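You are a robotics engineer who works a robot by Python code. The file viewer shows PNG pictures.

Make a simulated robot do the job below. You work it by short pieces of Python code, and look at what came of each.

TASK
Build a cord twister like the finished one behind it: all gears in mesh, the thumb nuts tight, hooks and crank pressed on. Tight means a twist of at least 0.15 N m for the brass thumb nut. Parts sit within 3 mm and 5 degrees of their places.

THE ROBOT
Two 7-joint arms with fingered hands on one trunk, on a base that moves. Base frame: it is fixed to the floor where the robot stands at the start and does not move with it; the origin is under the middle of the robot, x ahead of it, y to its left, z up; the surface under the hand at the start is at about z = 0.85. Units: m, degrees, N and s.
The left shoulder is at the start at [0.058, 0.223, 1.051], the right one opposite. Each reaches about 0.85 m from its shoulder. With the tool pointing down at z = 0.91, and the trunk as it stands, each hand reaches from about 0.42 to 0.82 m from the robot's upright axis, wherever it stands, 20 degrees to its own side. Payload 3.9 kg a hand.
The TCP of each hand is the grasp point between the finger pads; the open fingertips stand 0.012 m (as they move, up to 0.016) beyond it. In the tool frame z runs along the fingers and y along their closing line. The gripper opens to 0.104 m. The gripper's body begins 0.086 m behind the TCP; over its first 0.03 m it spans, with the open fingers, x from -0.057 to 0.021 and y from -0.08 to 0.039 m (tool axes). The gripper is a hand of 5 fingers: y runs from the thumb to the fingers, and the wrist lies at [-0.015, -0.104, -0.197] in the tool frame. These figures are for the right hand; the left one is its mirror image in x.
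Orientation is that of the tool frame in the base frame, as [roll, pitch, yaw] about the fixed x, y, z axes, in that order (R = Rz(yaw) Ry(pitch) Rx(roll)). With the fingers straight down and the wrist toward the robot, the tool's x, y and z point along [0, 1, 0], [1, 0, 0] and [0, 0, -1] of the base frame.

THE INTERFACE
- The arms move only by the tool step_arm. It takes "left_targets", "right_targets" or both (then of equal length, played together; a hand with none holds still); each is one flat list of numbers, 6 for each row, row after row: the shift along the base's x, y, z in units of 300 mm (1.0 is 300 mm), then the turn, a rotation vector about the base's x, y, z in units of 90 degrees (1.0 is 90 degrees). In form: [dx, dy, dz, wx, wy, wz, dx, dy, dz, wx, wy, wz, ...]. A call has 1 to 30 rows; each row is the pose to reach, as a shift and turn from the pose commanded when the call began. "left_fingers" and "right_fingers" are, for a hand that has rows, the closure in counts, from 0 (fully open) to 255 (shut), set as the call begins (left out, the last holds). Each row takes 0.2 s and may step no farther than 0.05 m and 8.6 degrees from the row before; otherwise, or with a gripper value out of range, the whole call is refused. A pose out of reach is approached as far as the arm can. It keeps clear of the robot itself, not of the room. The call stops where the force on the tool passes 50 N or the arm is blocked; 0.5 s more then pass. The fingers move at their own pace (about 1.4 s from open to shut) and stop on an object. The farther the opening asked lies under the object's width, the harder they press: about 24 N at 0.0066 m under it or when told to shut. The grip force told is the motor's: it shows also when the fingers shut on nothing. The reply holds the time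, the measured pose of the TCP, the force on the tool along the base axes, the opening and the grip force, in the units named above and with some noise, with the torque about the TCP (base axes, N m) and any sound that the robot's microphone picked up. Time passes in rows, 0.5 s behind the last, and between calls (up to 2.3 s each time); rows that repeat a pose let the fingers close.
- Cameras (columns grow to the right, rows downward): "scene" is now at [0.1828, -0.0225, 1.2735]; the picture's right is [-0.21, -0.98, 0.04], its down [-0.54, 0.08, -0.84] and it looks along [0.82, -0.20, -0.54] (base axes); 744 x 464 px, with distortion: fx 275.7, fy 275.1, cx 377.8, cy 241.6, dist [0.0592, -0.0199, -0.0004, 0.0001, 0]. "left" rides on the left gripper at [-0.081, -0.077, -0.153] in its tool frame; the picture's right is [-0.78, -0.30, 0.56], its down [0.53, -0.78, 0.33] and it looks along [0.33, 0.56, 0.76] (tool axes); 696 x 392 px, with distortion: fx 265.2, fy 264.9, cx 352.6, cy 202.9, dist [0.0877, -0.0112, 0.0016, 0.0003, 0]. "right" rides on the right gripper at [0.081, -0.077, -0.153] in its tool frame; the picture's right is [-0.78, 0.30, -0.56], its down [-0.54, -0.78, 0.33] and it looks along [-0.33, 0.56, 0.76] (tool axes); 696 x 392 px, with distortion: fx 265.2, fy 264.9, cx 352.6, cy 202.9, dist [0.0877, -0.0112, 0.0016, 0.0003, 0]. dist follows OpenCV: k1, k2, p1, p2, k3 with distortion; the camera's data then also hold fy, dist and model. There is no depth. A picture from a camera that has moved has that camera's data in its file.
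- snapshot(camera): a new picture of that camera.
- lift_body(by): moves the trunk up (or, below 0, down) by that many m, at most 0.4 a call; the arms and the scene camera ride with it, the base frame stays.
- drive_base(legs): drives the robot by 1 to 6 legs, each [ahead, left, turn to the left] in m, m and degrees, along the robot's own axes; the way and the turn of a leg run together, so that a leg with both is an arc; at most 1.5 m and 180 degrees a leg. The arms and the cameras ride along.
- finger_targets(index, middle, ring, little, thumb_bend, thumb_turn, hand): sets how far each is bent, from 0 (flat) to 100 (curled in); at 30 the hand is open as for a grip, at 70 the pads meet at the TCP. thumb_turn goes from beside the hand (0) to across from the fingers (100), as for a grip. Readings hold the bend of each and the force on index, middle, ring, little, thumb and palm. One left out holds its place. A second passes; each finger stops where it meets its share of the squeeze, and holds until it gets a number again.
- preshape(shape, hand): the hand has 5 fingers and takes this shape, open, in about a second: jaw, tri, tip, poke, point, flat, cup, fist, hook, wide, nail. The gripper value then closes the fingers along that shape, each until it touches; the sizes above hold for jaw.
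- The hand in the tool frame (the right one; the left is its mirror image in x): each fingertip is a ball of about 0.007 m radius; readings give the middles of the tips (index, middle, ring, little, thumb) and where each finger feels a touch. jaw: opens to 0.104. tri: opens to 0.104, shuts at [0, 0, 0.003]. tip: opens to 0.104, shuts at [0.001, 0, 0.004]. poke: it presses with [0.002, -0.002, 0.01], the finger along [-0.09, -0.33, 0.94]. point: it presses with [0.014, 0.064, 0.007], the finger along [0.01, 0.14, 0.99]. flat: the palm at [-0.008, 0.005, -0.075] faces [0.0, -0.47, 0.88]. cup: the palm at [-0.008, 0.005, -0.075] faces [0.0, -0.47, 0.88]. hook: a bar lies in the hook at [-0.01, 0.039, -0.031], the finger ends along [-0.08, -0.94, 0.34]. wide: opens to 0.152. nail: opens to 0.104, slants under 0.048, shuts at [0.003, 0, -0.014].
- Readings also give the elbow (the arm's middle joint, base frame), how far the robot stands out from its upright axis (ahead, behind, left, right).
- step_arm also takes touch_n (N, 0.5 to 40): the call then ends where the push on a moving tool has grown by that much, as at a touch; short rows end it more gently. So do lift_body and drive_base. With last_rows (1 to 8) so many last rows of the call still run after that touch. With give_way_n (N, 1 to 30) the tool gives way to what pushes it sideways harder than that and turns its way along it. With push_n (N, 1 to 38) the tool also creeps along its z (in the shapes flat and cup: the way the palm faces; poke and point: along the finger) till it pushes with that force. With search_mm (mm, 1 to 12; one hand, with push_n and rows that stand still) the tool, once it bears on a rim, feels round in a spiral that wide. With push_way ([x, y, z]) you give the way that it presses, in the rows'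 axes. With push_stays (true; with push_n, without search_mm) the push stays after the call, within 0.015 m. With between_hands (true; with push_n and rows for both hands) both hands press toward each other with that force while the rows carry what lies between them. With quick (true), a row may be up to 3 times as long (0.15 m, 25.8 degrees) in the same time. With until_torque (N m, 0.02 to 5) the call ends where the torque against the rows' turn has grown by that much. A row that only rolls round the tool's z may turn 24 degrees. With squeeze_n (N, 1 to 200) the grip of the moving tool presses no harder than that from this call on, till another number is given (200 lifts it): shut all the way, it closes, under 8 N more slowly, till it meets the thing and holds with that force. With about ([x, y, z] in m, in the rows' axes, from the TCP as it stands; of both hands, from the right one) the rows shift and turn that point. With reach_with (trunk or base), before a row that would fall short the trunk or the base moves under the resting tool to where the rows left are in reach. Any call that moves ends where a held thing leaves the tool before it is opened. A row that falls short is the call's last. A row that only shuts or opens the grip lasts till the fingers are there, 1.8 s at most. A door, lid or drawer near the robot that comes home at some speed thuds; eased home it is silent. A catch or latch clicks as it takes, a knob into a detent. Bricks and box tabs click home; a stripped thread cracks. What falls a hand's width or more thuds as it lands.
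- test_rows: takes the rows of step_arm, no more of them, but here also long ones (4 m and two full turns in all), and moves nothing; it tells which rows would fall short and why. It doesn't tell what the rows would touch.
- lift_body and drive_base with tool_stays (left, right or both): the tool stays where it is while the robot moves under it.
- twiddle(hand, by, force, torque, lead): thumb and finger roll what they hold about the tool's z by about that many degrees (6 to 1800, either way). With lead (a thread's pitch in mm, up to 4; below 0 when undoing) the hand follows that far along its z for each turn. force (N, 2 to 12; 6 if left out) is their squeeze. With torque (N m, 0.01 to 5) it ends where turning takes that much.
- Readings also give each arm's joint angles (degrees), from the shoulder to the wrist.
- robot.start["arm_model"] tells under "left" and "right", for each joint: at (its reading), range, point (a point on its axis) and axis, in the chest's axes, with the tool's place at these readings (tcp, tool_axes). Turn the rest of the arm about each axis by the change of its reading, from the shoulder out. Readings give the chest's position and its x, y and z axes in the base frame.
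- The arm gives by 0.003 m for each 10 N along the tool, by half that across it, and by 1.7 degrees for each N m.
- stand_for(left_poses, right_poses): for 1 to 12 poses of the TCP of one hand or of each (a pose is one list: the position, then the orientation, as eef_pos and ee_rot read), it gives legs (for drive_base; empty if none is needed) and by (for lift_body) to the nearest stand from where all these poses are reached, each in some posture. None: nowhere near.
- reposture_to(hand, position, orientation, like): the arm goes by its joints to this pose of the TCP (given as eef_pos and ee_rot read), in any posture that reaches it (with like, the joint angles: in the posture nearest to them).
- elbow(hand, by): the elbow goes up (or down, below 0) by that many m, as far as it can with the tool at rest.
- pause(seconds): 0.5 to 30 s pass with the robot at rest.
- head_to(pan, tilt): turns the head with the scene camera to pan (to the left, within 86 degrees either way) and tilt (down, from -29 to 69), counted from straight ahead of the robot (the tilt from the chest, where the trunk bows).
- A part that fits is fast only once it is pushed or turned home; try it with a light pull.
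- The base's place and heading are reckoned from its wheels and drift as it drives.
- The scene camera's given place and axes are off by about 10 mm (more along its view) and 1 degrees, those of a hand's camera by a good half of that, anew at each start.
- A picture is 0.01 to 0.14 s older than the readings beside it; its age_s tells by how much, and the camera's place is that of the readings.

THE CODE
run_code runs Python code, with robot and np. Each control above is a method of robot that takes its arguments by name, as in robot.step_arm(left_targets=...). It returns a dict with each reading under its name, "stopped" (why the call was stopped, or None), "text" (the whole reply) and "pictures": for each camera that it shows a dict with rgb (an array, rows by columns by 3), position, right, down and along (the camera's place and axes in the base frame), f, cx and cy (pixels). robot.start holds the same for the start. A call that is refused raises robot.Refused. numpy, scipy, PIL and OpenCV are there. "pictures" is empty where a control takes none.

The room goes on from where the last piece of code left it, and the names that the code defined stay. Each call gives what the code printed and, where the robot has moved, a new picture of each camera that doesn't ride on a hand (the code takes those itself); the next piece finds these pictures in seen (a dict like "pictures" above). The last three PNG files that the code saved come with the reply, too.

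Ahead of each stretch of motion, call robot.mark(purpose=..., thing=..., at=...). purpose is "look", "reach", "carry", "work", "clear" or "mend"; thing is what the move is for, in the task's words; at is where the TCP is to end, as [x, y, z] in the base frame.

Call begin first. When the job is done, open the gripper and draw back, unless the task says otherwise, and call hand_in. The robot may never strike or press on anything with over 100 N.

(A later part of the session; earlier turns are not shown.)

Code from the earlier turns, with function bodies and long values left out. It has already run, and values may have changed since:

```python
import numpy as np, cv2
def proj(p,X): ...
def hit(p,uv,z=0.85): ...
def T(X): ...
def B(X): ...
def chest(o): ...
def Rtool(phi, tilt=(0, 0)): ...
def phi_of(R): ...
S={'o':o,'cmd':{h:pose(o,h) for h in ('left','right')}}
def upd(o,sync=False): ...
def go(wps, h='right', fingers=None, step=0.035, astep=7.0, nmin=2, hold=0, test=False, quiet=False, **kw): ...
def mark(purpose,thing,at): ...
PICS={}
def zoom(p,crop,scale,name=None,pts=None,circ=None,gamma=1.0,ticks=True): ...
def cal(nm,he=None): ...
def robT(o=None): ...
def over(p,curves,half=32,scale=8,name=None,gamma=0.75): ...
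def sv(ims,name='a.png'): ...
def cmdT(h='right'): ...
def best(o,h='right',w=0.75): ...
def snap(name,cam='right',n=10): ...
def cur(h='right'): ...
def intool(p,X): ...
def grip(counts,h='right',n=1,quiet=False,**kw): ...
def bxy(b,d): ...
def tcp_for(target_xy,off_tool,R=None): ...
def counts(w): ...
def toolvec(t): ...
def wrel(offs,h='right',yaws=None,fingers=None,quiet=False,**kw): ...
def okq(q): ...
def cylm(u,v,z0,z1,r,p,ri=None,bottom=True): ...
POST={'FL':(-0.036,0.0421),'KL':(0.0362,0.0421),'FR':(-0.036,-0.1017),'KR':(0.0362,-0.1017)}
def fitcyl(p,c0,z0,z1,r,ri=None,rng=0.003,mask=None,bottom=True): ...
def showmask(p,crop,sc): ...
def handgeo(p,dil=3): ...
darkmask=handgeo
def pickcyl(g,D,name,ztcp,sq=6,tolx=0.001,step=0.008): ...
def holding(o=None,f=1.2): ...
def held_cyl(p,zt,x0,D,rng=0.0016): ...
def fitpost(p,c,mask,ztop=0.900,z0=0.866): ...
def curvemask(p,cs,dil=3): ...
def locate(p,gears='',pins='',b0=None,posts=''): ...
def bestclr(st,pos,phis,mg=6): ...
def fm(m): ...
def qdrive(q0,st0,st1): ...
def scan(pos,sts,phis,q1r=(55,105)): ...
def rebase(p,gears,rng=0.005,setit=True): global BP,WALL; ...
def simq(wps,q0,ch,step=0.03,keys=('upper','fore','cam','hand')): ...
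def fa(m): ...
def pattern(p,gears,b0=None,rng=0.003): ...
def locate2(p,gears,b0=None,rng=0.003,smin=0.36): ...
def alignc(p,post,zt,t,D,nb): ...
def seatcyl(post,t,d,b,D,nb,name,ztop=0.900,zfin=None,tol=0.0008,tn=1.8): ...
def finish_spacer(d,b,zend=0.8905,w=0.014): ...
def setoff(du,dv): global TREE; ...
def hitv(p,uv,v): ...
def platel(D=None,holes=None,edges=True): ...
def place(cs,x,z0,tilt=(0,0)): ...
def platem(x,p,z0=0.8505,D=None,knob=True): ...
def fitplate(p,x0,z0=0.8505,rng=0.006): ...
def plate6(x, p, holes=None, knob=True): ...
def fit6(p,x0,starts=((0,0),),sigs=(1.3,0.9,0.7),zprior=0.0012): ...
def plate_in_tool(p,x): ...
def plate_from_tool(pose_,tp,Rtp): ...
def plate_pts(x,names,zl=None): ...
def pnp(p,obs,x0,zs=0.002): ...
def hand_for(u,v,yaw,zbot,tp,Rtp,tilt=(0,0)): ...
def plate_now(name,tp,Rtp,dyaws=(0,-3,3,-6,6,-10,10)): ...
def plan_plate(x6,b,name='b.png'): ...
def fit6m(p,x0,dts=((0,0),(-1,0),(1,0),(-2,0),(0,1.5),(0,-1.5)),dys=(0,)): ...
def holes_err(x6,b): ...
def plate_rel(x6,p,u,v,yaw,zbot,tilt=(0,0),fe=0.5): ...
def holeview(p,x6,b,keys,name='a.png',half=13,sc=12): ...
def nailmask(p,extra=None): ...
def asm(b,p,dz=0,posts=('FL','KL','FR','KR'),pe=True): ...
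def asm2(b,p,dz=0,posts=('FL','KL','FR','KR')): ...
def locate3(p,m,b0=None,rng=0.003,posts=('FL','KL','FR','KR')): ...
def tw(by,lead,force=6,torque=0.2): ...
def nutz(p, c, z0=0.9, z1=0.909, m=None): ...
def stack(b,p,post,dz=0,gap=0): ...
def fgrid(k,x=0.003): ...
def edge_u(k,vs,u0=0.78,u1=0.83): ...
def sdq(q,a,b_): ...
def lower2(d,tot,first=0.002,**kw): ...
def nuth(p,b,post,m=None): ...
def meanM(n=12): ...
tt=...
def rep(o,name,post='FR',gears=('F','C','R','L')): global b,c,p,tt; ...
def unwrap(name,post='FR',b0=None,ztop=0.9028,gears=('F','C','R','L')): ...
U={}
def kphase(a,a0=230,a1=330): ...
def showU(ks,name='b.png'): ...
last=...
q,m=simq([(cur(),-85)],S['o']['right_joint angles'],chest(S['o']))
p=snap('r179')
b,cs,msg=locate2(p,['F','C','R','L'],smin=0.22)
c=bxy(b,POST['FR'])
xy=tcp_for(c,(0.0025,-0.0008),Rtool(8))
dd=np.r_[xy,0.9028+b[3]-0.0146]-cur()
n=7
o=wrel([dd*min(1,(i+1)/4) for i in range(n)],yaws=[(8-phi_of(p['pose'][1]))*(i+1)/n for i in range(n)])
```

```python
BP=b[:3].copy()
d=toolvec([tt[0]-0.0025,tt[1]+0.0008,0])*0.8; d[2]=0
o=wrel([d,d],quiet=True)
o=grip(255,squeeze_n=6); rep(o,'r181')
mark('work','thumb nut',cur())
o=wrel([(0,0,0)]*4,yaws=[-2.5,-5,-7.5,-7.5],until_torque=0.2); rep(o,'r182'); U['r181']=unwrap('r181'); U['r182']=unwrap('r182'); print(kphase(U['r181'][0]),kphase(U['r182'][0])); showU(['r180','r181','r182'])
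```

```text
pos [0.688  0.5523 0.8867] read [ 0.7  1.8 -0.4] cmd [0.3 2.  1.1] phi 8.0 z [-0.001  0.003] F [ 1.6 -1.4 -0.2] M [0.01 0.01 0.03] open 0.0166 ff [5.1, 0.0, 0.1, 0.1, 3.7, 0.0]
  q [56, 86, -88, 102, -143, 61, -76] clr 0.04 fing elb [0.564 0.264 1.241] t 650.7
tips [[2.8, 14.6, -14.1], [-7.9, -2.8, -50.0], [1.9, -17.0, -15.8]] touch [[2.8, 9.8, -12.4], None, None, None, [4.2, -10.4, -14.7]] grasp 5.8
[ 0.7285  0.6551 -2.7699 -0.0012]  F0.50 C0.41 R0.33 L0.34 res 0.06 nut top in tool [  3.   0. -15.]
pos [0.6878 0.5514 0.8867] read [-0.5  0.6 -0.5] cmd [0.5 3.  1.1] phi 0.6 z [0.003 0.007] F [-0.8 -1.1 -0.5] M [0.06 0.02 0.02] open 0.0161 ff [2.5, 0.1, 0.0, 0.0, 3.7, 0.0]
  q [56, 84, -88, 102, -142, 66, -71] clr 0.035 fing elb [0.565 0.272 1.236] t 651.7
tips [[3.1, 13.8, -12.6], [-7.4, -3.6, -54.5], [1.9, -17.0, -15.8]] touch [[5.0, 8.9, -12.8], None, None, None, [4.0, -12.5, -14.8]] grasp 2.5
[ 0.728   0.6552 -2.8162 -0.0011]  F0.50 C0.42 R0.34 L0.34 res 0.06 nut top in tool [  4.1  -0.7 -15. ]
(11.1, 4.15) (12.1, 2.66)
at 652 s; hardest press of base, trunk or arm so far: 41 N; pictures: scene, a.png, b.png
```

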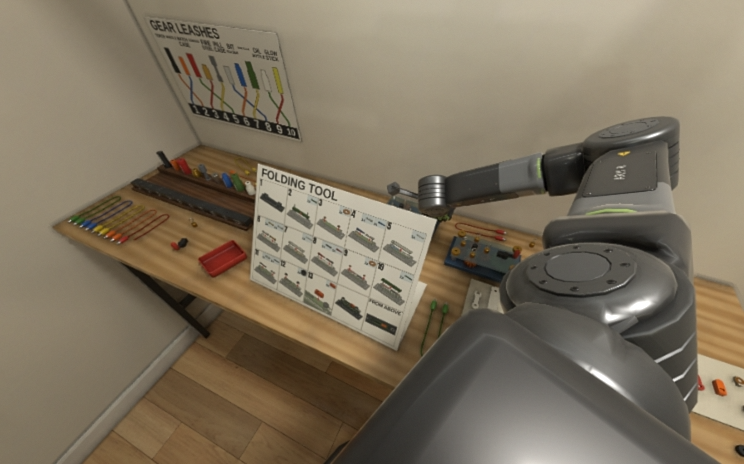

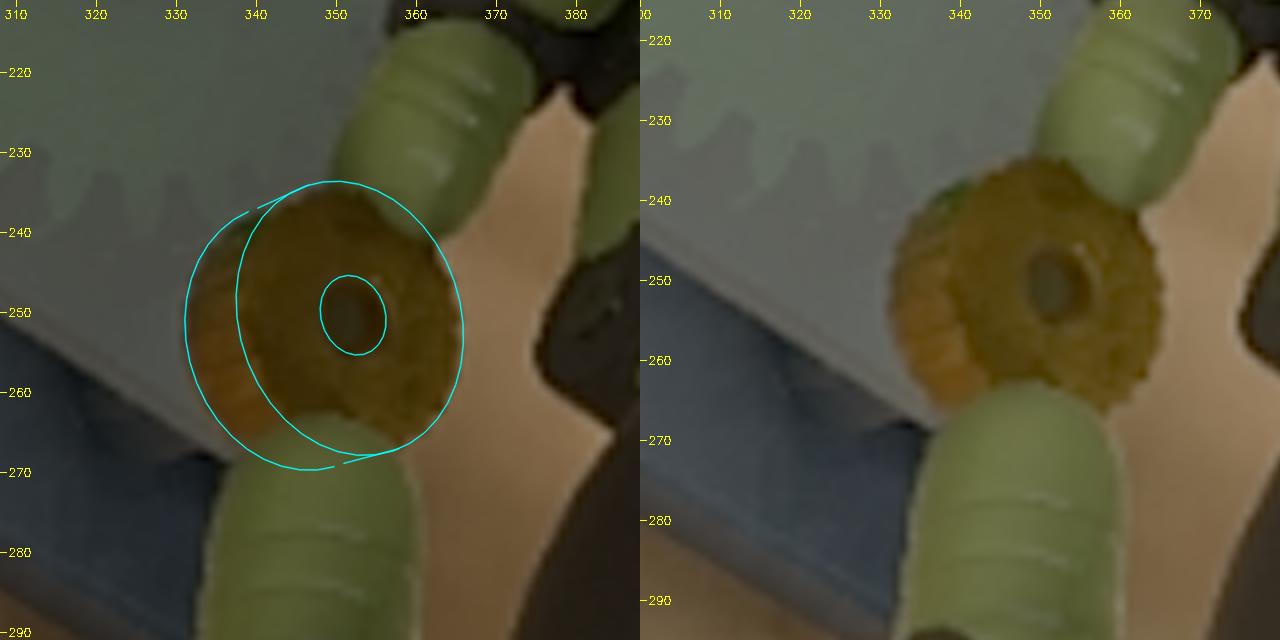

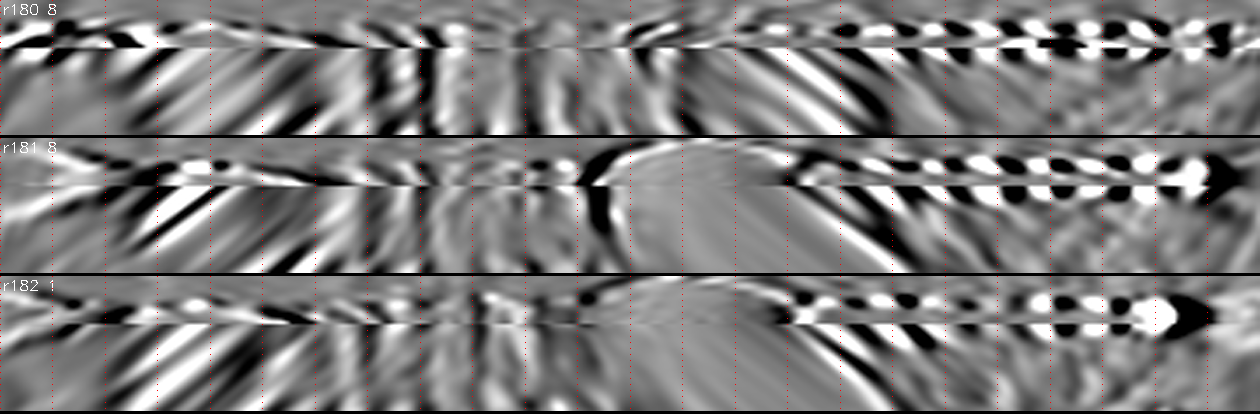

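```python
def turn(total,axis_xy,rate=3.5,pre=0,dz=0,**kw):
    r=cur()[:2]-np.array(axis_xy[:2]); n=int(np.ceil(abs(total)/rate)); A=[0]*pre+[total*(i+1)/n for i in range(n)]; offs=[]
    for a in A:
        ca,sa=np.cos(np.radians(a)),np.sin(np.radians(a)); offs.append((ca*r[0]-sa*r[1]-r[0],sa*r[0]+ca*r[1]-r[1],dz))
    return wrel(offs,yaws=A,**kw)
c=bxy(b,POST['FR'])
o=turn(-52.5,c,pre=2,dz=-0.0008,fingers=counts(0.004),squeeze_n=14,until_torque=0.2); print(o['stopped'])
rep(o,'r183'); U['r183']=unwrap('r183'); print(kphase(U['r183'][0],190,270)); showU(['r181','r182','r183'])
```

```text
pos [0.6796 0.5504 0.8856] read [ 0.3 -0.2 -0.7] cmd [5.2 4.9 1.4] phi -51.8 z [ 0.003 -0.001] F [-9.2 -8.4  0.9] M [ 0.1  -0.03  0.18] open 0.0113 ff [12.0, 0.1, 0.0, 0.0, 16.4, 0.0]
  q [61, 70, -85, 85, -122, 96, -38] clr 0.035 fing elb [0.565 0.348 1.204] t 657.1
None
tips [[3.8, 13.6, -12.3], [-8.6, -1.5, -60.0], [-0.4, -14.9, -14.8]] touch [[4.1, 7.9, -12.0], None, None, None, [5.9, -10.1, -9.5]] grasp 14.2
[ 0.7267  0.6552 -2.9195 -0.001 ]  F0.39 C0.46 R0.36 L0.20 res 0.06 nut top in tool [  7.8  -0.2 -16.2]
(10.6, 1.66)
at 657 s; hardest press of base, trunk or arm so far: 41 N; pictures: scene, a.png, b.png
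```

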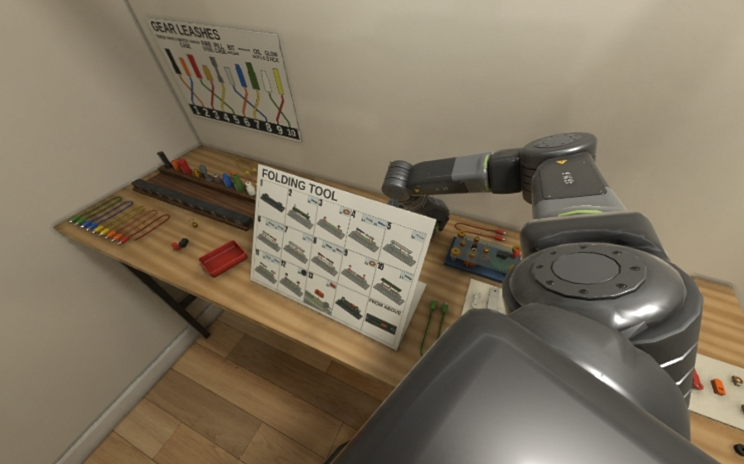

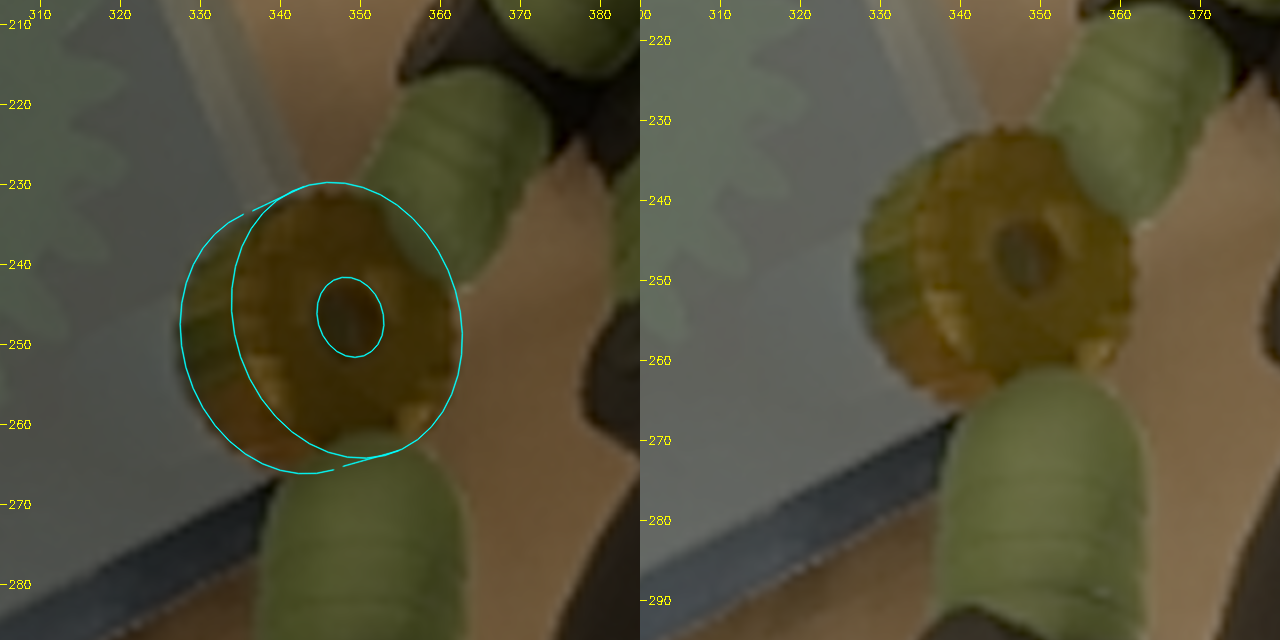

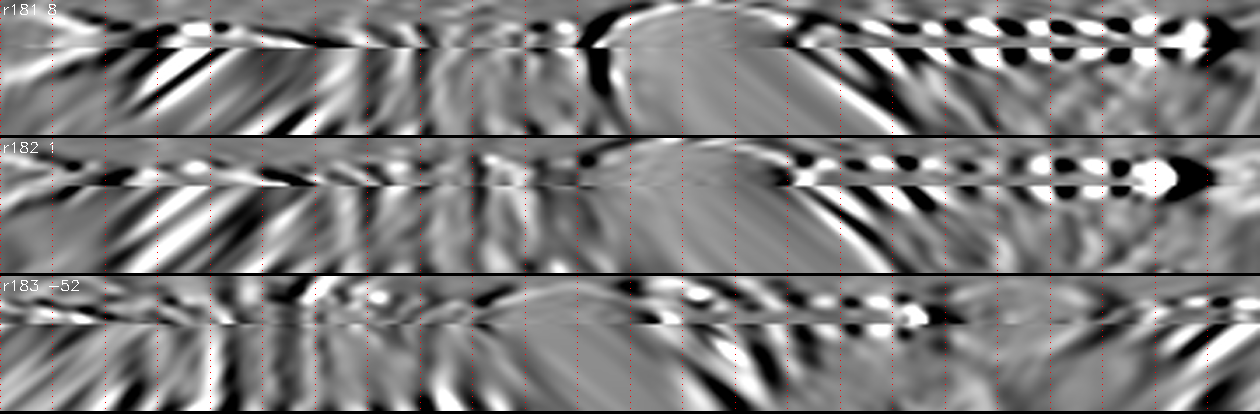

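```python
def Mnut(o,c):
    F=T(o['right_wrist_force']); M=T(o['right_moment']); r=np.array(c[:2])-T(best(o)[0])[:2]; return round(M[2]-(r[0]*F[1]-r[1]*F[0]),3)
c=bxy(b,POST['FR']); print(Mnut(o,c))
for i in range(2):
    o=upd(robot.pause(seconds=0.5)); print(T(o['right_wrist_force']).round(1),T(o['right_moment']).round(2),Mnut(o,c),o['right_finger forces'],o['right_opening'])
rep(o,'r184'); U['r184']=unwrap('r184'); print(kphase(U['r184'][0],200,270))
```

```text
0.184
[-10.3  -8.8   2.1] [ 0.11 -0.07  0.21] 0.21 [12.1, 0.1, 0.0, 0.0, 16.8, 0.1] 0.0112
[-9.5 -8.   1.4] [ 0.12 -0.02  0.2 ] 0.199 [12.1, 0.1, 0.0, 0.0, 16.8, 0.1] 0.0112
tips [[3.8, 13.6, -12.3], [-8.6, -1.5, -60.0], [-0.4, -14.9, -14.8]] touch [[3.2, 7.9, -12.0], None, None, None, [5.7, -9.3, -9.7]] grasp 14.2
[ 0.726   0.6553 -2.7279 -0.001 ]  F0.39 C0.46 R0.37 L0.20 res 0.05 nut top in tool [  7.6  -0.6 -16.2]
(11.8, 1.71)
at 658 s; hardest press of base, trunk or arm so far: 41 N; pictures: scene, a.png
```

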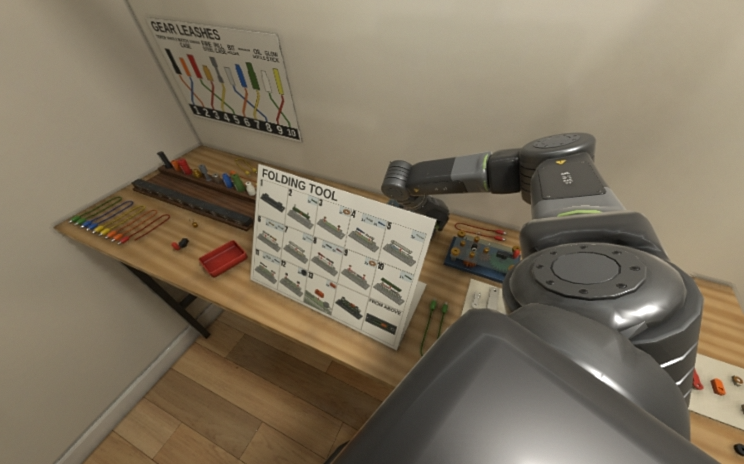

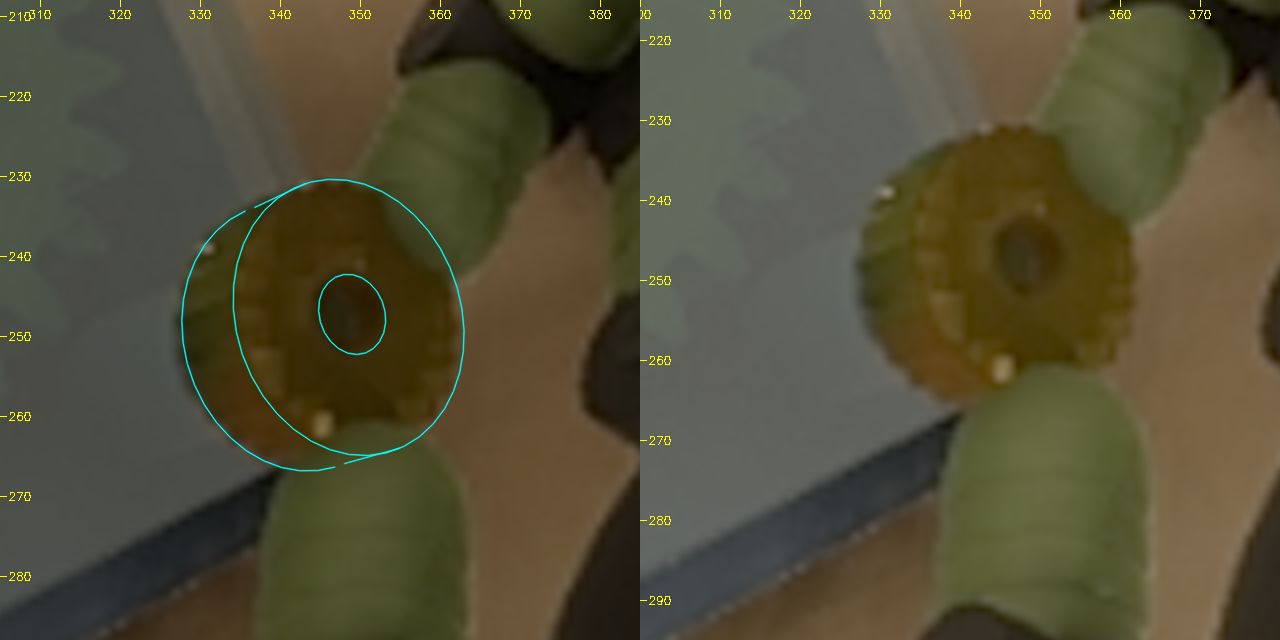

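```python
print(edge_u('r161',[0.62,0.68,0.74,0.80]),edge_u('r155',[0.58,0.62,0.68,0.74,0.80]))
q=cal('r160'); print('H1 guess',proj(q,B(np.array([[0.757,0.267,0.86]]))))
for k,uv in [('r160',(285,168.5)),('r160',(352,178))]: print(T(hit(cal(k),np.array([uv]),0.9028)))
print(T(hit(cal('r13'),np.array([(278.5,240),(189.5,277.5)]),0.9028)))
o=S['o']; q0=o['right_joint angles']; ch=chest(o); print(robT())
for k in ['r23','r24','r25','r26']:
    oo=PICS[k]['o']; print(k,oo['robot x, y, heading'],np.round(oo['right_joint angles']))
c=bxy(b,POST['FR'])
wps=[((*c,0.905),-50),((0.70,0.50,0.955),-35),((0.745,0.36,0.965),-25),((0.768,0.15,0.94),-25),((0.771,0.07,0.90),-25),((0.771,0.07,0.8635),-25)]
for i in range(2,7):
    q,m=simq(wps[:i],q0,ch); print(q.round(),fa(m))
```

```text
[0.8176, 0.8168, 0.816, 0.8152] [0.8176, 0.8172, 0.8164, 0.8156, 0.8144]
H1 guess [[188.62997348   2.72233389]]
[[0.68722801 0.45942721 0.9028    ]]
[[0.61515324 0.45818993 0.9028    ]]
[[0.68621683 0.44182819 0.9028    ]
 [0.61432866 0.44250387 0.9028    ]]
(0.03030236263126715, 0.4092278177482112, 69.9)
r23 [0.2755, 0.3355, 21.4] [  84.  117. -117.   79.  -87.   23. -170.]
r24 [0.2755, 0.3355, 21.4] [  89.  113. -123.   68.  -84.   23. -168.]
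r25 [0.2755, 0.3355, 21.4] [  84.  110. -127.   68.  -92.   14. -151.]
r26 [0.2755, 0.3355, 21.4] [  84.  110. -127.   68.  -92.   14. -151.]
[  65.   86.  -84.  101. -127.   92.  -55.] 0.063f e0.000 j6:17 q6:91 dq4 up129 fo63 ha68 ca126 fi32 wa92
[  61.  109.  -90.  105. -129.   67.  -72.] 0.063f e0.000 j6:17 q6:66 dq5 up129 fo63 ha69 ca125 fi20 wa83
[  60.  124. -111.   91. -125.   33.  -85.] 0.063f e0.000 j6:17 q6:33 dq5 up129 fo63 ha69 ca125 fi20 wa60
[  64.  120. -127.   77. -121.   17.  -88.] 0.063f e0.000 j6:17 q6:17 dq5 up129 fo63 ha69 ca125 fi20 wa57
[  75.  118. -136.   73. -127.   17.  -84.] 0.064f e0.000 j3:10 q6:16 dq6 up129 fo64 ha69 ca125 fi20 wa57
at 658 s; hardest press of base, trunk or arm so far: 41 N; pictures: none, as the robot has not moved
```

```python
mark('clear','thumb nut',[*c,0.935])
o=wrel([(0,0,0),(0,0,0),(-0.001,-0.001,0.002),(-0.001,-0.001,0.015),(0,-0.003,0.032),(0.002,-0.012,0.05)],yaws=[0,0,0,0,2,6],fingers=counts(0.03),squeeze_n=6)
p=snap('r185'); b,cs,msg=locate2(p,['F','C','R','L','G'],smin=0.22); print(b,msg,nuth(p,b,'FR')); BP=b[:3].copy(); U['r185']=unwrap('r185'); print(kphase(U['r185'][0],190,270))
zoom(p,(100,60,460,330),3,'a.png',gamma=0.7)
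o=upd(robot.preshape(shape='tip',hand='right')); S['cmd']['right']=best(o,'right',0.5)
wps=[((0.70,0.47,0.968),-42),((0.725,0.33,0.972),-38),((0.752,0.15,0.95),-35),((0.757,0.085,0.925),-35)]
q,m=simq(wps,o['right_joint angles'],chest(o)); print(q.round(),fa(m))
q2,m2=simq([((0.771,0.07,0.89),-35),((0.771,0.07,0.8635),-35)],q,chest(o)); print(q2.round(),fa(m2))
if m['c']>0.03 and m['all']['fing']>0.015:
    mark('reach','thumb nut',[0.771,0.07,0.864])
    o=go(wps,fingers=counts(0.031),step=0.04)
    p=snap('r186'); zoom(p,(0,0,696,392),1.6,'b.png',gamma=0.8)
```

```text
pos [0.6865 0.5409 0.9357] read [-0.1  0.3  0.5] cmd [0.3 2.5 1.2] phi -46.2 z [0.007 0.003] F [ 0.8 -0.  -0.3] M [ 0.    0.   -0.02] open 0.0297 ff [0.1, 0.1, 0.0, 0.0, 0.0, 0.0]
  q [64, 76, -83, 93, -124, 99, -44] clr 0.054 fing elb [0.57  0.318 1.226] t 661.5
[ 0.72706464  0.65539874 -2.77374398 -0.00050444]  F0.40 C0.43 R0.34 L0.22 G0.25 res 0.03 (0.57, 0.9034)
(12.5, 1.35)
[  63.  125. -118.   86. -123.   32.  -81.] 0.073f e0.000 j6:16 q6:31 dq5 up166 fo73 ha77 ca125 fi28 wa51
[  73.  117. -135.   74. -125.   25.  -77.] 0.137c e0.000 j3:12 q6:24 dq5 up257 fo178 ha181 ca137 fi193 wa37
pos [0.7554 0.0864 0.9238] read [ 0.5  2.5 -0.4] cmd [ 1.6 -1.4  1.2] phi -34.7 z [-0.005 -0.001] F [-0.6 -0.4  0.5] M [-0.01 -0.02  0.05] open 0.0305 ff [0.0, 0.1, 0.0, 0.0, 0.0, 0.1]
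  q [63, 125, -118, 86, -123, 32, -80] clr 0.053 wall elb [0.452 0.095 1.337] t 666.6
at 667 s; hardest press of base, trunk or arm so far: 41 N; pictures: scene, a.png, b.png
```

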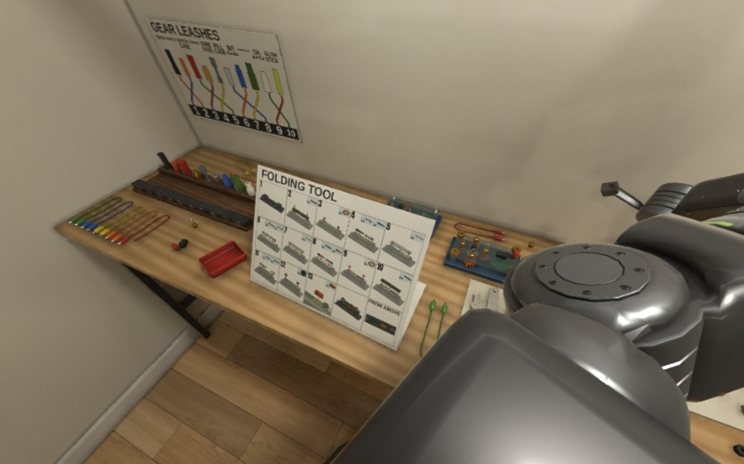

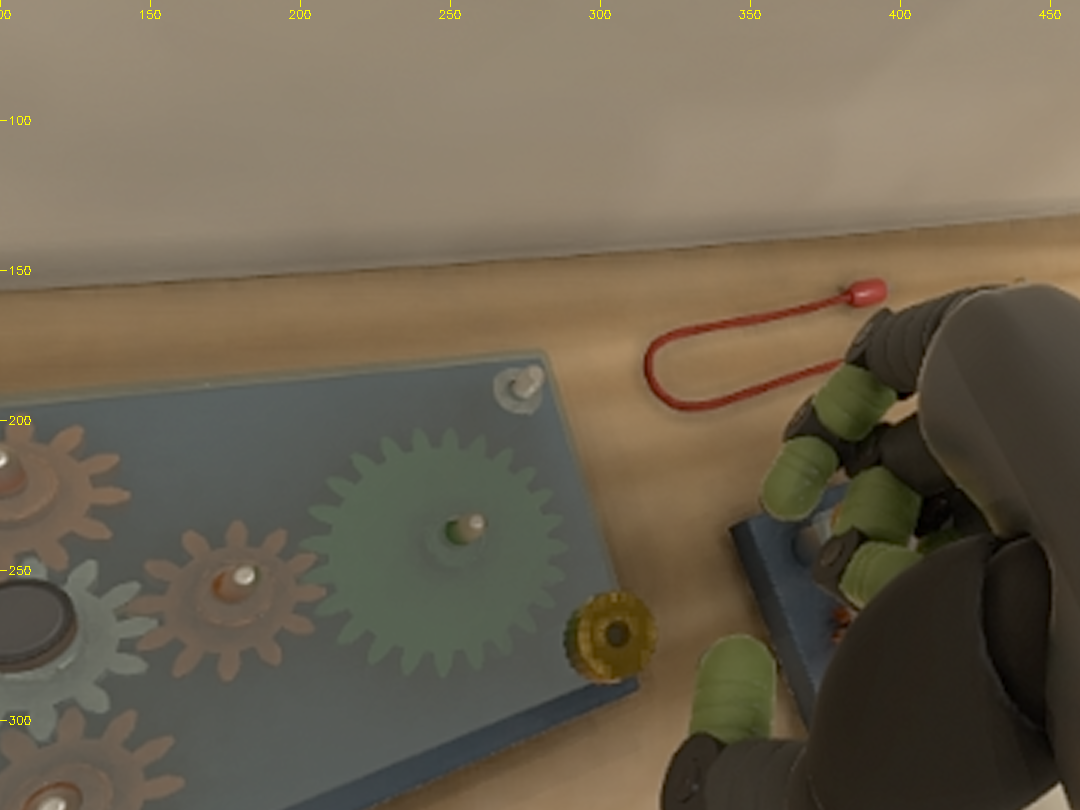

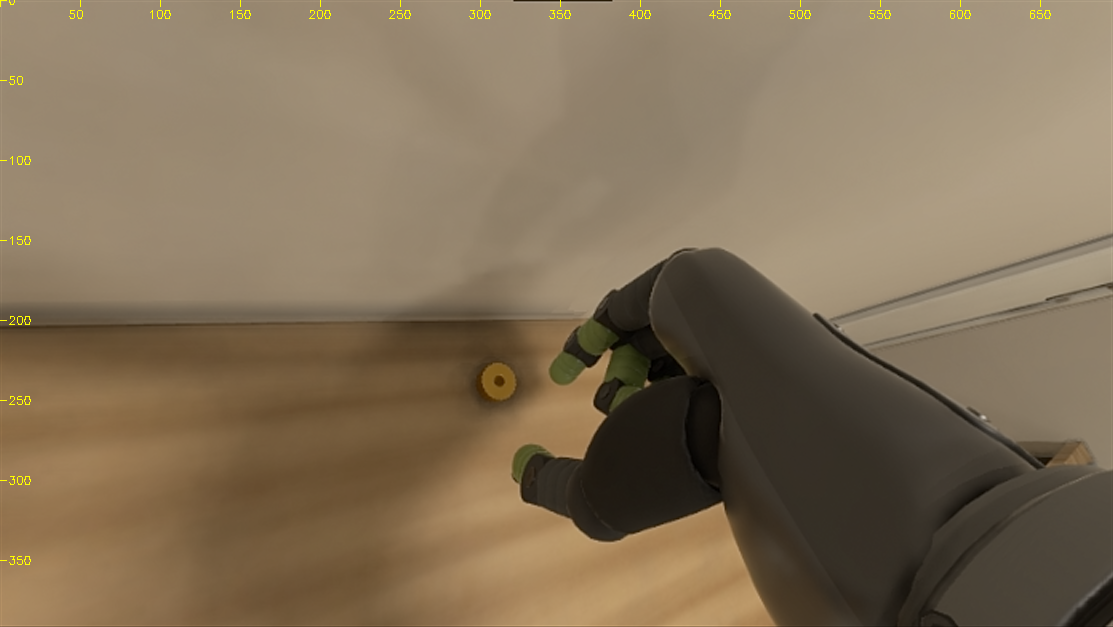

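```python
NUT=dict(z0=0.8525,z1=0.8605,r=0.011,ri=0.0032)
p=cal('r186'); g0=T(hit(p,np.array([[312,238.3]]),0.8605))[0]; g,s=fitcyl(p,g0,**NUT); print(g,s,edge_u('r186',[0.04,0.08,0.12,0.16]))
AIM=np.array([-0.0002,-0.0005])
xy=tcp_for(g,(AIM[0],AIM[1]+0.001),Rtool(-37)); print(xy)
q2,m2=simq([((*xy,0.89),-37),((*xy,0.8635),-37)],S['o']['right_joint angles'],chest(S['o'])); print(q2.round(),fa(m2))
```

```text
[0.78202484 0.07538287] 0.6529293732739504 [0.8236, 0.8228, 0.8224, 0.822]
[0.78174588 0.07584351]
[  72.  113. -134.   71. -121.   25.  -76.] 0.138c e0.000 j3:12 q6:25 dq6 up258 fo170 ha174 ca138 fi190 wa22
at 667 s; hardest press of base, trunk or arm so far: 41 N; pictures: none, as the robot has not moved
```

```python
AIM=np.array([-0.0002,0.0008])
xy=tcp_for(g,AIM,Rtool(-43)); e=cmdT()-cur()
mark('reach','thumb nut',[*xy,0.864])
o=go([((xy[0]-0.006,xy[1],0.902),-42),((xy[0]-0.002+0.5*e[0],xy[1]+0.5*e[1],0.884),-43)],step=0.014)
p=snap('r187'); g,s=fitcyl(p,g,**NUT); print(g,s,intool(p,(*g,0.859)),edge_u('r187',[0.08,0.12,0.16]))
over(p,cylm(*g,NUT['z0'],NUT['z1'],0.011,p,0.0032),70,5,'c.png');
```

```text
pos [0.7803 0.0746 0.8821] read [0.9 1.3 0.4] cmd [0.1 0.7 1.9] phi -42.5 z [-0.006  0.001] F [-0.3  0.2 -0.4] M [-0.03  0.   -0.01] open 0.0305 ff [0.0, 0.1, 0.0, 0.1, 0.1, 0.0]
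  q [68, 115, -128, 73, -116, 31, -78] clr 0.012 wall elb [0.486 0.122 1.3  ] t 668.2
[0.78192629 0.07644005] 0.4555387152551301 [0.00249608 0.00011709 0.02312121] [0.8228, 0.8224, 0.822]
at 668 s; hardest press of base, trunk or arm so far: 41 N; pictures: scene, c.png
```

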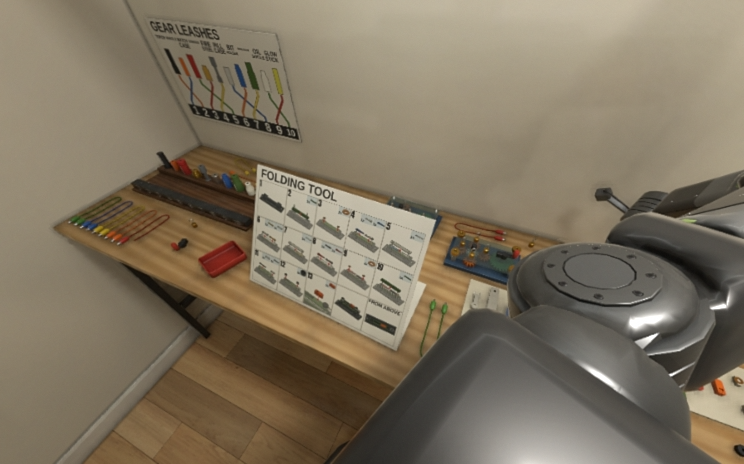

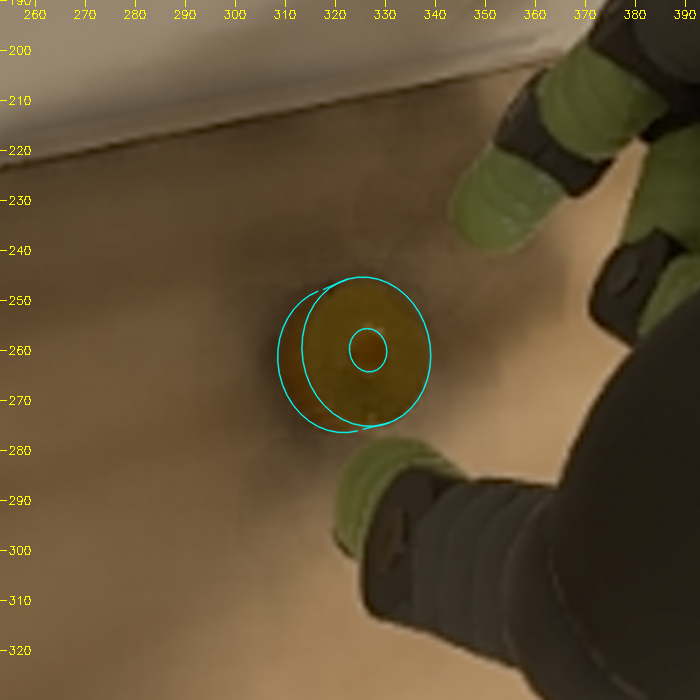

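```python
AIM=np.array([-0.0002,0.0003])
g,ok,p,zt=pickcyl(g,NUT,('r187','r188','r189'),0.8632,sq=6); print(ok,zt)
```

```text
pos [0.7815 0.0788 0.863 ] read [1.8 0.2 0.3] cmd [ 0.6 -1.3  2.1] phi -43.1 z [-0.006  0.003] F [-0.3 -0.5  0.4] M [ 0.01 -0.02  0.01] open 0.0305 ff [0.0, 0.1, 0.0, 0.0, 0.1, 0.0]
  q [70, 112, -133, 71, -117, 30, -74] clr 0.01 wall elb [0.496 0.132 1.289] t 669.5
[0.78108892 0.07623749] 0.42 [-0.00213596  0.00148467  0.00374967]
[0.78147478 0.07579242] 0.41 [-0.00082601  0.00147705  0.00484733]
pos [0.781  0.0774 0.8641] read [1.  2.1 0.1] cmd [ 0.6 -2.   1. ] phi -43.0 z [-0.006  0.002] F [-0.  -0.1 -0.4] M [0.03 0.03 0.03] open 0.0185 ff [4.5, 0.1, 0.1, 0.0, 4.6, 0.0]
  q [70, 112, -133, 71, -117, 29, -74] clr 0.01 wall elb [0.496 0.132 1.29 ] t 671.5
[0.0002, 0.015, 0.0038] [0.0001, -0.0156, 0.0018] [[-0.0006, 0.01, 0.0046], None, None, None, [0.0024, -0.0096, 0.0031]]
top below tcp 0.0039 [-0.00130697  0.00187012  0.00354641] 0.29
True 0.003926539237818938
at 671 s; hardest press of base, trunk or arm so far: 41 N; pictures: scene, a.png
```

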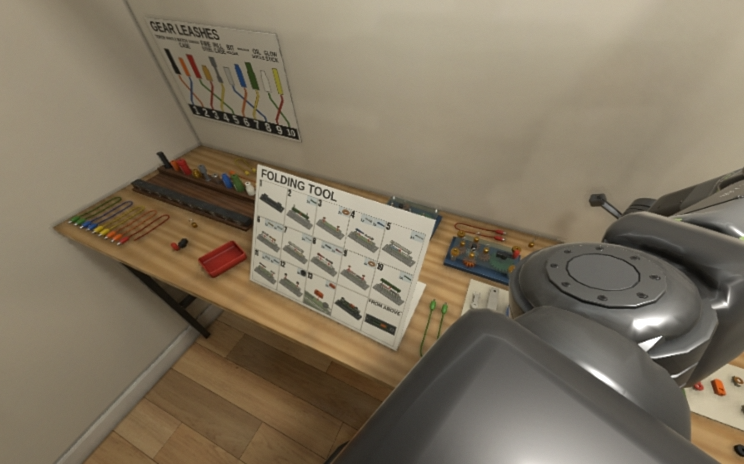

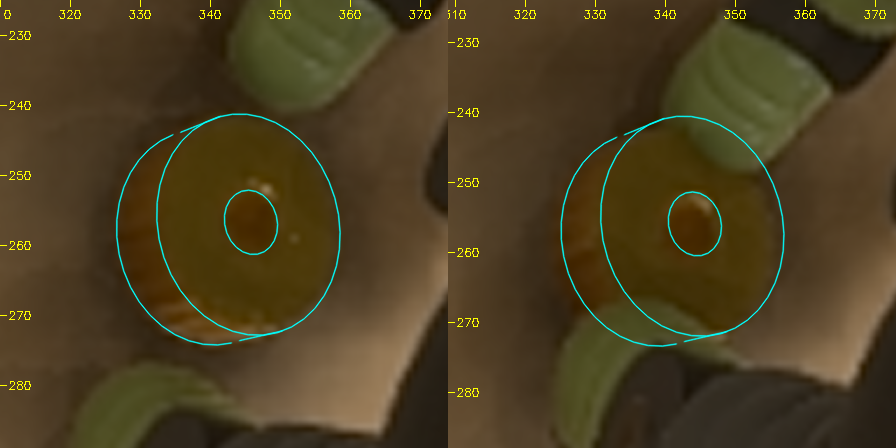

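```python
zt=0.003
c=bxy(BP,POST['KR']); xy=tcp_for(c,(0,0.0005),Rtool(-12)); mark('carry','thumb nut',[*xy,0.908])
c0=cmdT()
o=go([(c0+[-0.001,0,0.016],None)],step=0.008,quiet=True); print(o['right_finger forces'],o['right_opening'])
wps=[((0.772,0.10,0.915),-40),((0.755,0.20,0.958),-32),((0.752,0.40,0.962),-22),((xy[0]-0.002,xy[1]-0.02,0.945),-13),((*xy,0.927),-12)]
q,m=simq(wps,o['right_joint angles'],chest(o)); print(q.round(),fa(m))
if holding() and m['c']>0.03:
    o=go(wps,step=0.035)
    p=snap('r190'); t,s,cv=held_cyl(p,zt,(0,0.0005),NUT); d,t,b,cs=alignc(p,'KR',zt,t,NUT,['G','R','F','C','K'])
    zoom(p,(200,170,400,370),5,'b.png',circ=[proj(p,B(c_)) for c_ in cs],gamma=0.7); zoom(p,(300,225,370,295),9,'a.png',gamma=0.7);
```

```text
[4.7, 0.0, 0.1, 0.1, 4.6, 0.1] 0.0185
[  62.   81.  -83.   87. -133.   72.  -78.] 0.076h e0.000 j3:23 q6:33 dq6 up175 fo105 ha76 ca154 fi37 wa16
pos [0.7592 0.5529 0.9287] read [ 0.5  0.8 -1.5] cmd [-1.4 -0.8 -1.7] phi -11.7 z [-0.003 -0.003] F [-0.4  0.2  0. ] M [ 0.02 -0.01 -0.02] open 0.0153 ff [4.9, 0.1, 0.0, 0.0, 4.8, 0.0]
  q [60, 81, -81, 87, -133, 72, -79] clr 0.083 hand elb [0.567 0.29  1.236] t 677.0
base [ 0.7271  0.654  -2.7877 -0.0003]  G0.23 R0.33 F0.39 C0.44 K0.31 res 0.02 | held [-0.0002 -0.0008  0.003 ] 0.47 bottom z (base frame) 0.9180 MOVE [-0.02 -2.19]
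at 677 s; hardest press of base, trunk or arm so far: 41 N; pictures: scene, b.png, a.png
```

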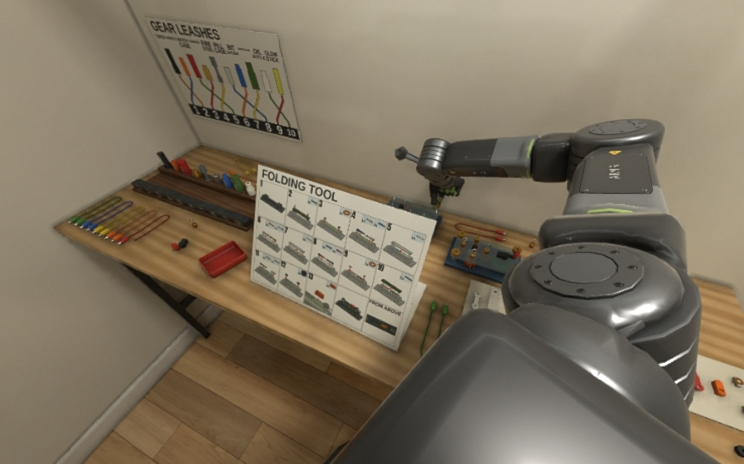

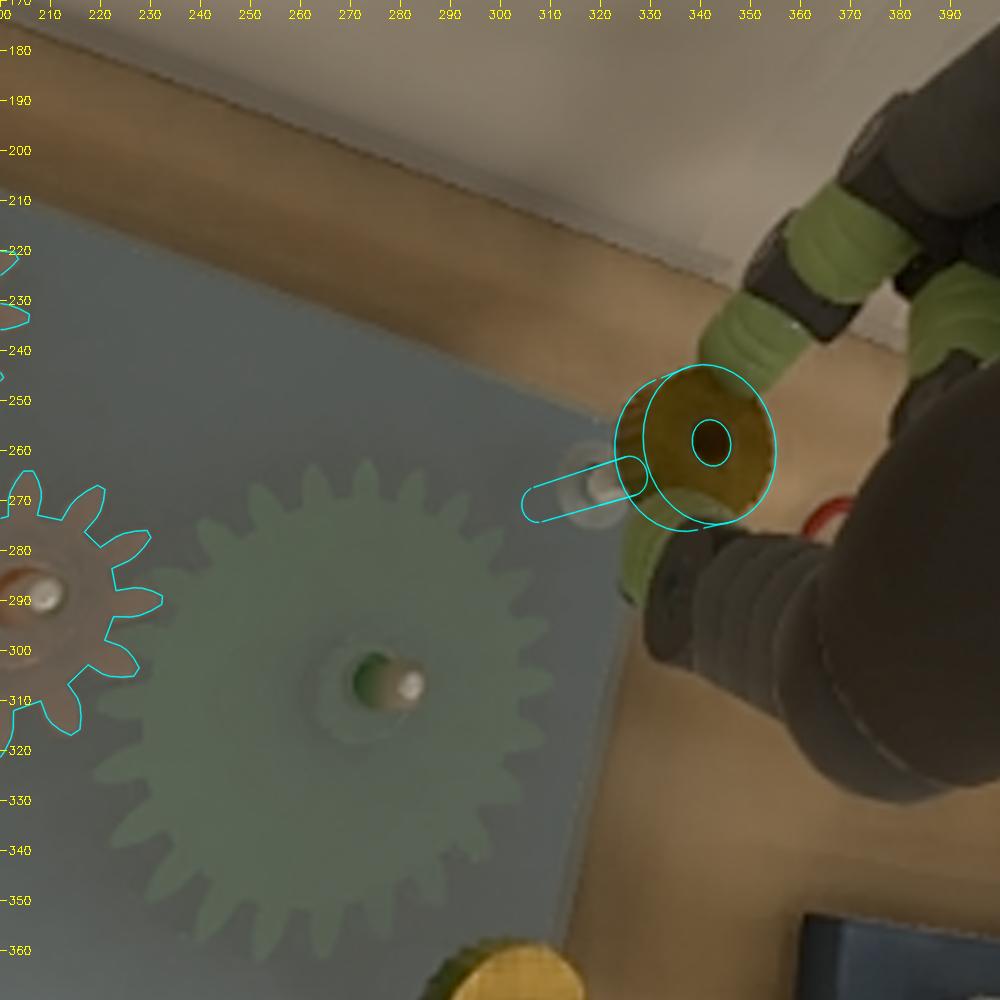

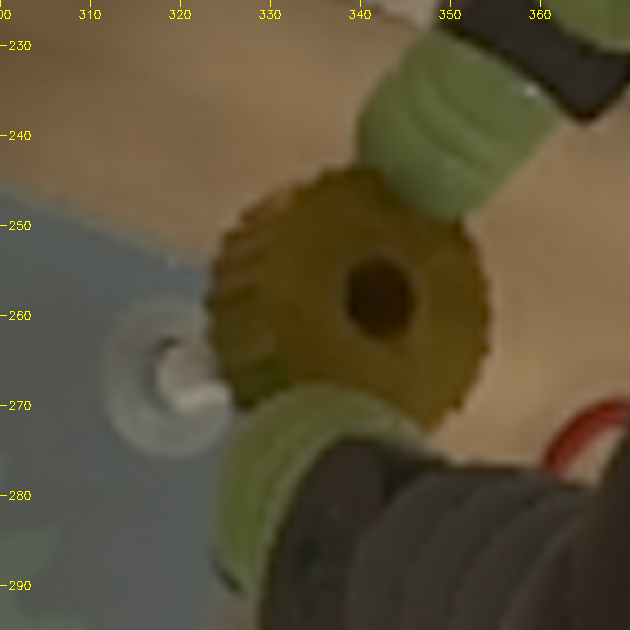

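```python
BP=b[:3].copy(); print(o['right_fingertips'][0],o['right_fingertips'][4],o.get('right_touch'))
e=(cmdT()-cur()); dd=d-0.5*e[:2]; dz=-0.0138-0.5*e[2]
o=wrel([(dd[0]*0.6,dd[1]*0.6,dz*0.5),(dd[0],dd[1],dz*0.9),(dd[0],dd[1],dz)])
p=snap('r191'); d,t,b,cs=alignc(p,'KR',zt,t,NUT,['G','R','F','C','K'])
ims=[zoom(p,(300,225,370,295),9,circ=[proj(p,B(c_)) for c_ in cs],gamma=0.7)]
if np.linalg.norm(d)<0.002 and holding():
    o=lower2(d*0.85,0.009,touch_n=1.6); print(o.get('right_touch'))
    p=snap('r192'); d,t,b,cs=alignc(p,'KR',zt,t,NUT,['G','R','F','C','K'])
    ims.append(zoom(p,(300,225,370,295),9,circ=[proj(p,B(c_)) for c_ in cs],gamma=0.7))
sv(ims); zoom(p,(300,225,370,295),9,'b.png',gamma=0.7);
```

```text
[0.0004, 0.0136, 0.0039] [0.0005, -0.017, 0.0032] [[-0.0014, 0.0091, 0.0041], None, None, None, [0.0014, -0.0103, 0.0027]]
pos [0.7586 0.5499 0.9153] read [ 0.4  1.3 -2.1] cmd [-0.1  0.5 -1.2] phi -11.7 z [-0.002 -0.003] F [ 0.6  0.6 -0.4] M [ 0.01 -0.01  0.  ] open 0.0153 ff [4.9, 0.0, 0.0, 0.1, 4.9, 0.1]
  q [58, 81, -81, 86, -133, 71, -78] clr 0.072 hand elb [0.567 0.291 1.233] t 677.9
base [ 0.7269  0.6548 -2.7722 -0.0004]  G0.23 R0.33 F0.37 C0.42 K0.31 res 0.03 | held [-0.0002 -0.0008  0.003 ] 0.46 bottom z (base frame) 0.9047 MOVE [0.4 1.6]
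pos [0.7596 0.5512 0.9103] read [ 0.1  1.4 -2.3] cmd [ 0.   0.5 -0.8] phi -11.7 z [-0.002 -0.004] F [-1.6 -0.6 -0.8] M [-0.01  0.    0.01] open 0.0152 ff [4.7, 0.0, 0.0, 0.0, 5.6, 0.1]
  q [58, 80, -81, 85, -134, 70, -78] clr 0.07 hand elb [0.567 0.295 1.23 ] t 679.4
  STOPPED: stopped in row 5 (right hand): the force on the tool changed by as much as was asked; the commanded pose now l
[[-0.0013, 0.0094, 0.0039], None, None, None, [0.0006, -0.0121, 0.0023]]
base [ 0.7276  0.6539 -2.7949 -0.0004]  G0.22 R0.32 F0.37 C0.42 K0.32 res 0.02 | held [-0.0005 -0.0014  0.003 ] 0.42 bottom z (base frame) 0.8997 MOVE [ 0.65 -0.31]
at 679 s; hardest press of base, trunk or arm so far: 41 N; pictures: scene, a.png, b.png
```

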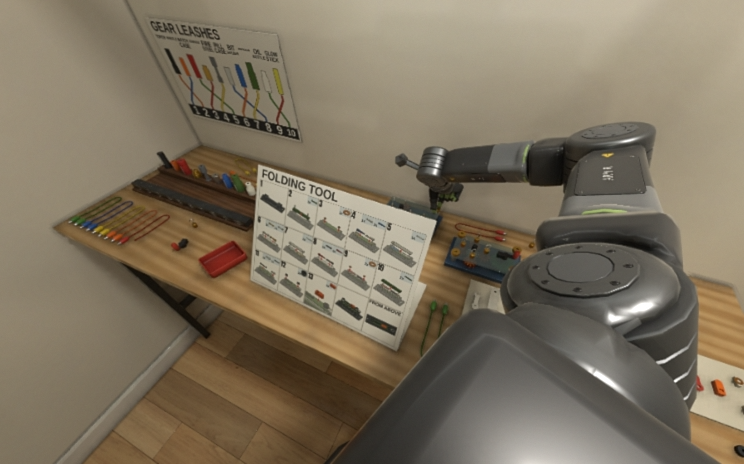

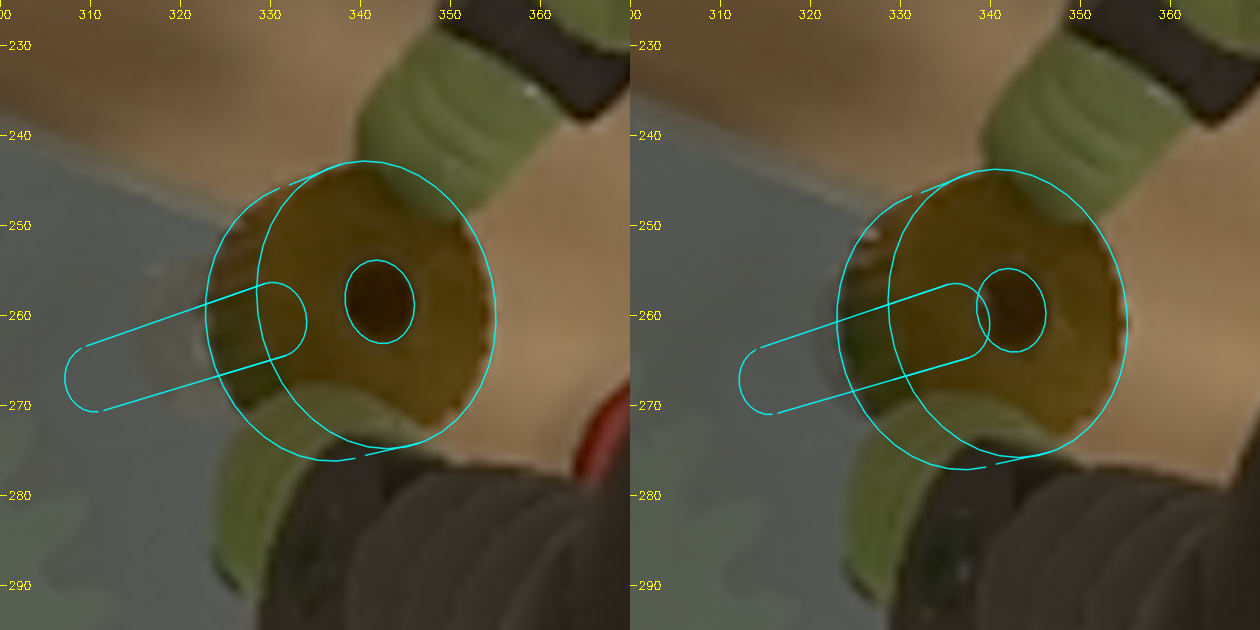

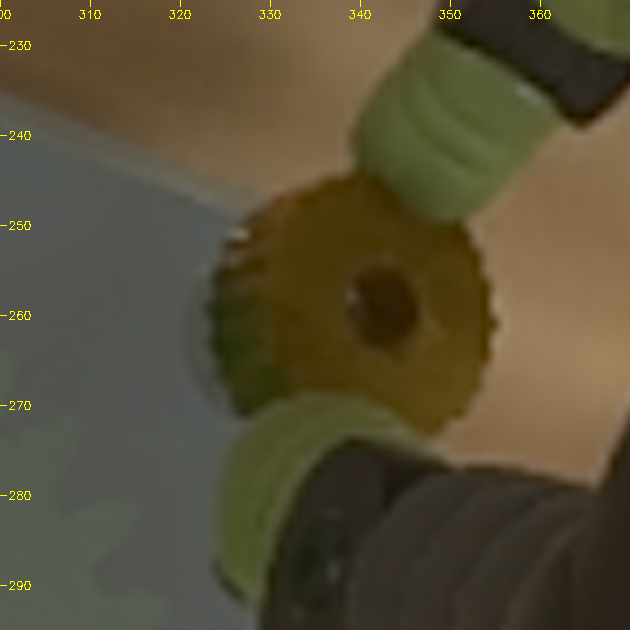

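```python
o=wrel([(-0.0005,-0.0002,-0.001),(-0.0005,-0.0002,-0.002),(-0.0005,-0.0002,-0.003)],touch_n=2.2); print(o.get('right_touch'))
p=snap('r193'); d,t,b,cs=alignc(p,'KR',zt,t,NUT,['G','R','F','C','K']); print(nuth(p,b,'KR',darkmask(p)))
sv([zoom(p,(300,225,370,295),9,circ=[proj(p,B(c_)) for c_ in cs],gamma=0.7),zoom(p,(300,225,370,295),9,gamma=0.7)])
```

```text
pos [0.7581 0.5527 0.9105] read [ 0.5  1.1 -1. ] cmd [ 0.2  0.4 -0.3] phi -11.7 z [-0.002 -0.004] F [ 0.2 -1.9  0.3] M [ 0.01 -0.02  0.  ] open 0.0147 ff [5.9, 0.0, 0.0, 0.0, 5.2, 0.0]
  q [58, 80, -81, 86, -134, 70, -77] clr 0.07 hand elb [0.567 0.295 1.229] t 680.5
  STOPPED: stopped in row 3 (right hand): the force on the tool changed by as much as was asked; the commanded pose now l
[[-0.001, 0.01, 0.0045], None, None, None, [0.0009, -0.0114, 0.003]]
base [ 0.7267  0.655  -2.7591 -0.0003]  G0.22 R0.32 F0.37 C0.41 K0.32 res 0.02 | held [-0.001  -0.0005  0.003 ] 0.45 bottom z (base frame) 0.8998 MOVE [ 0.49 -0.15]
(0.43, 0.9074)
at 680 s; hardest press of base, trunk or arm so far: 41 N; pictures: scene, a.png
```

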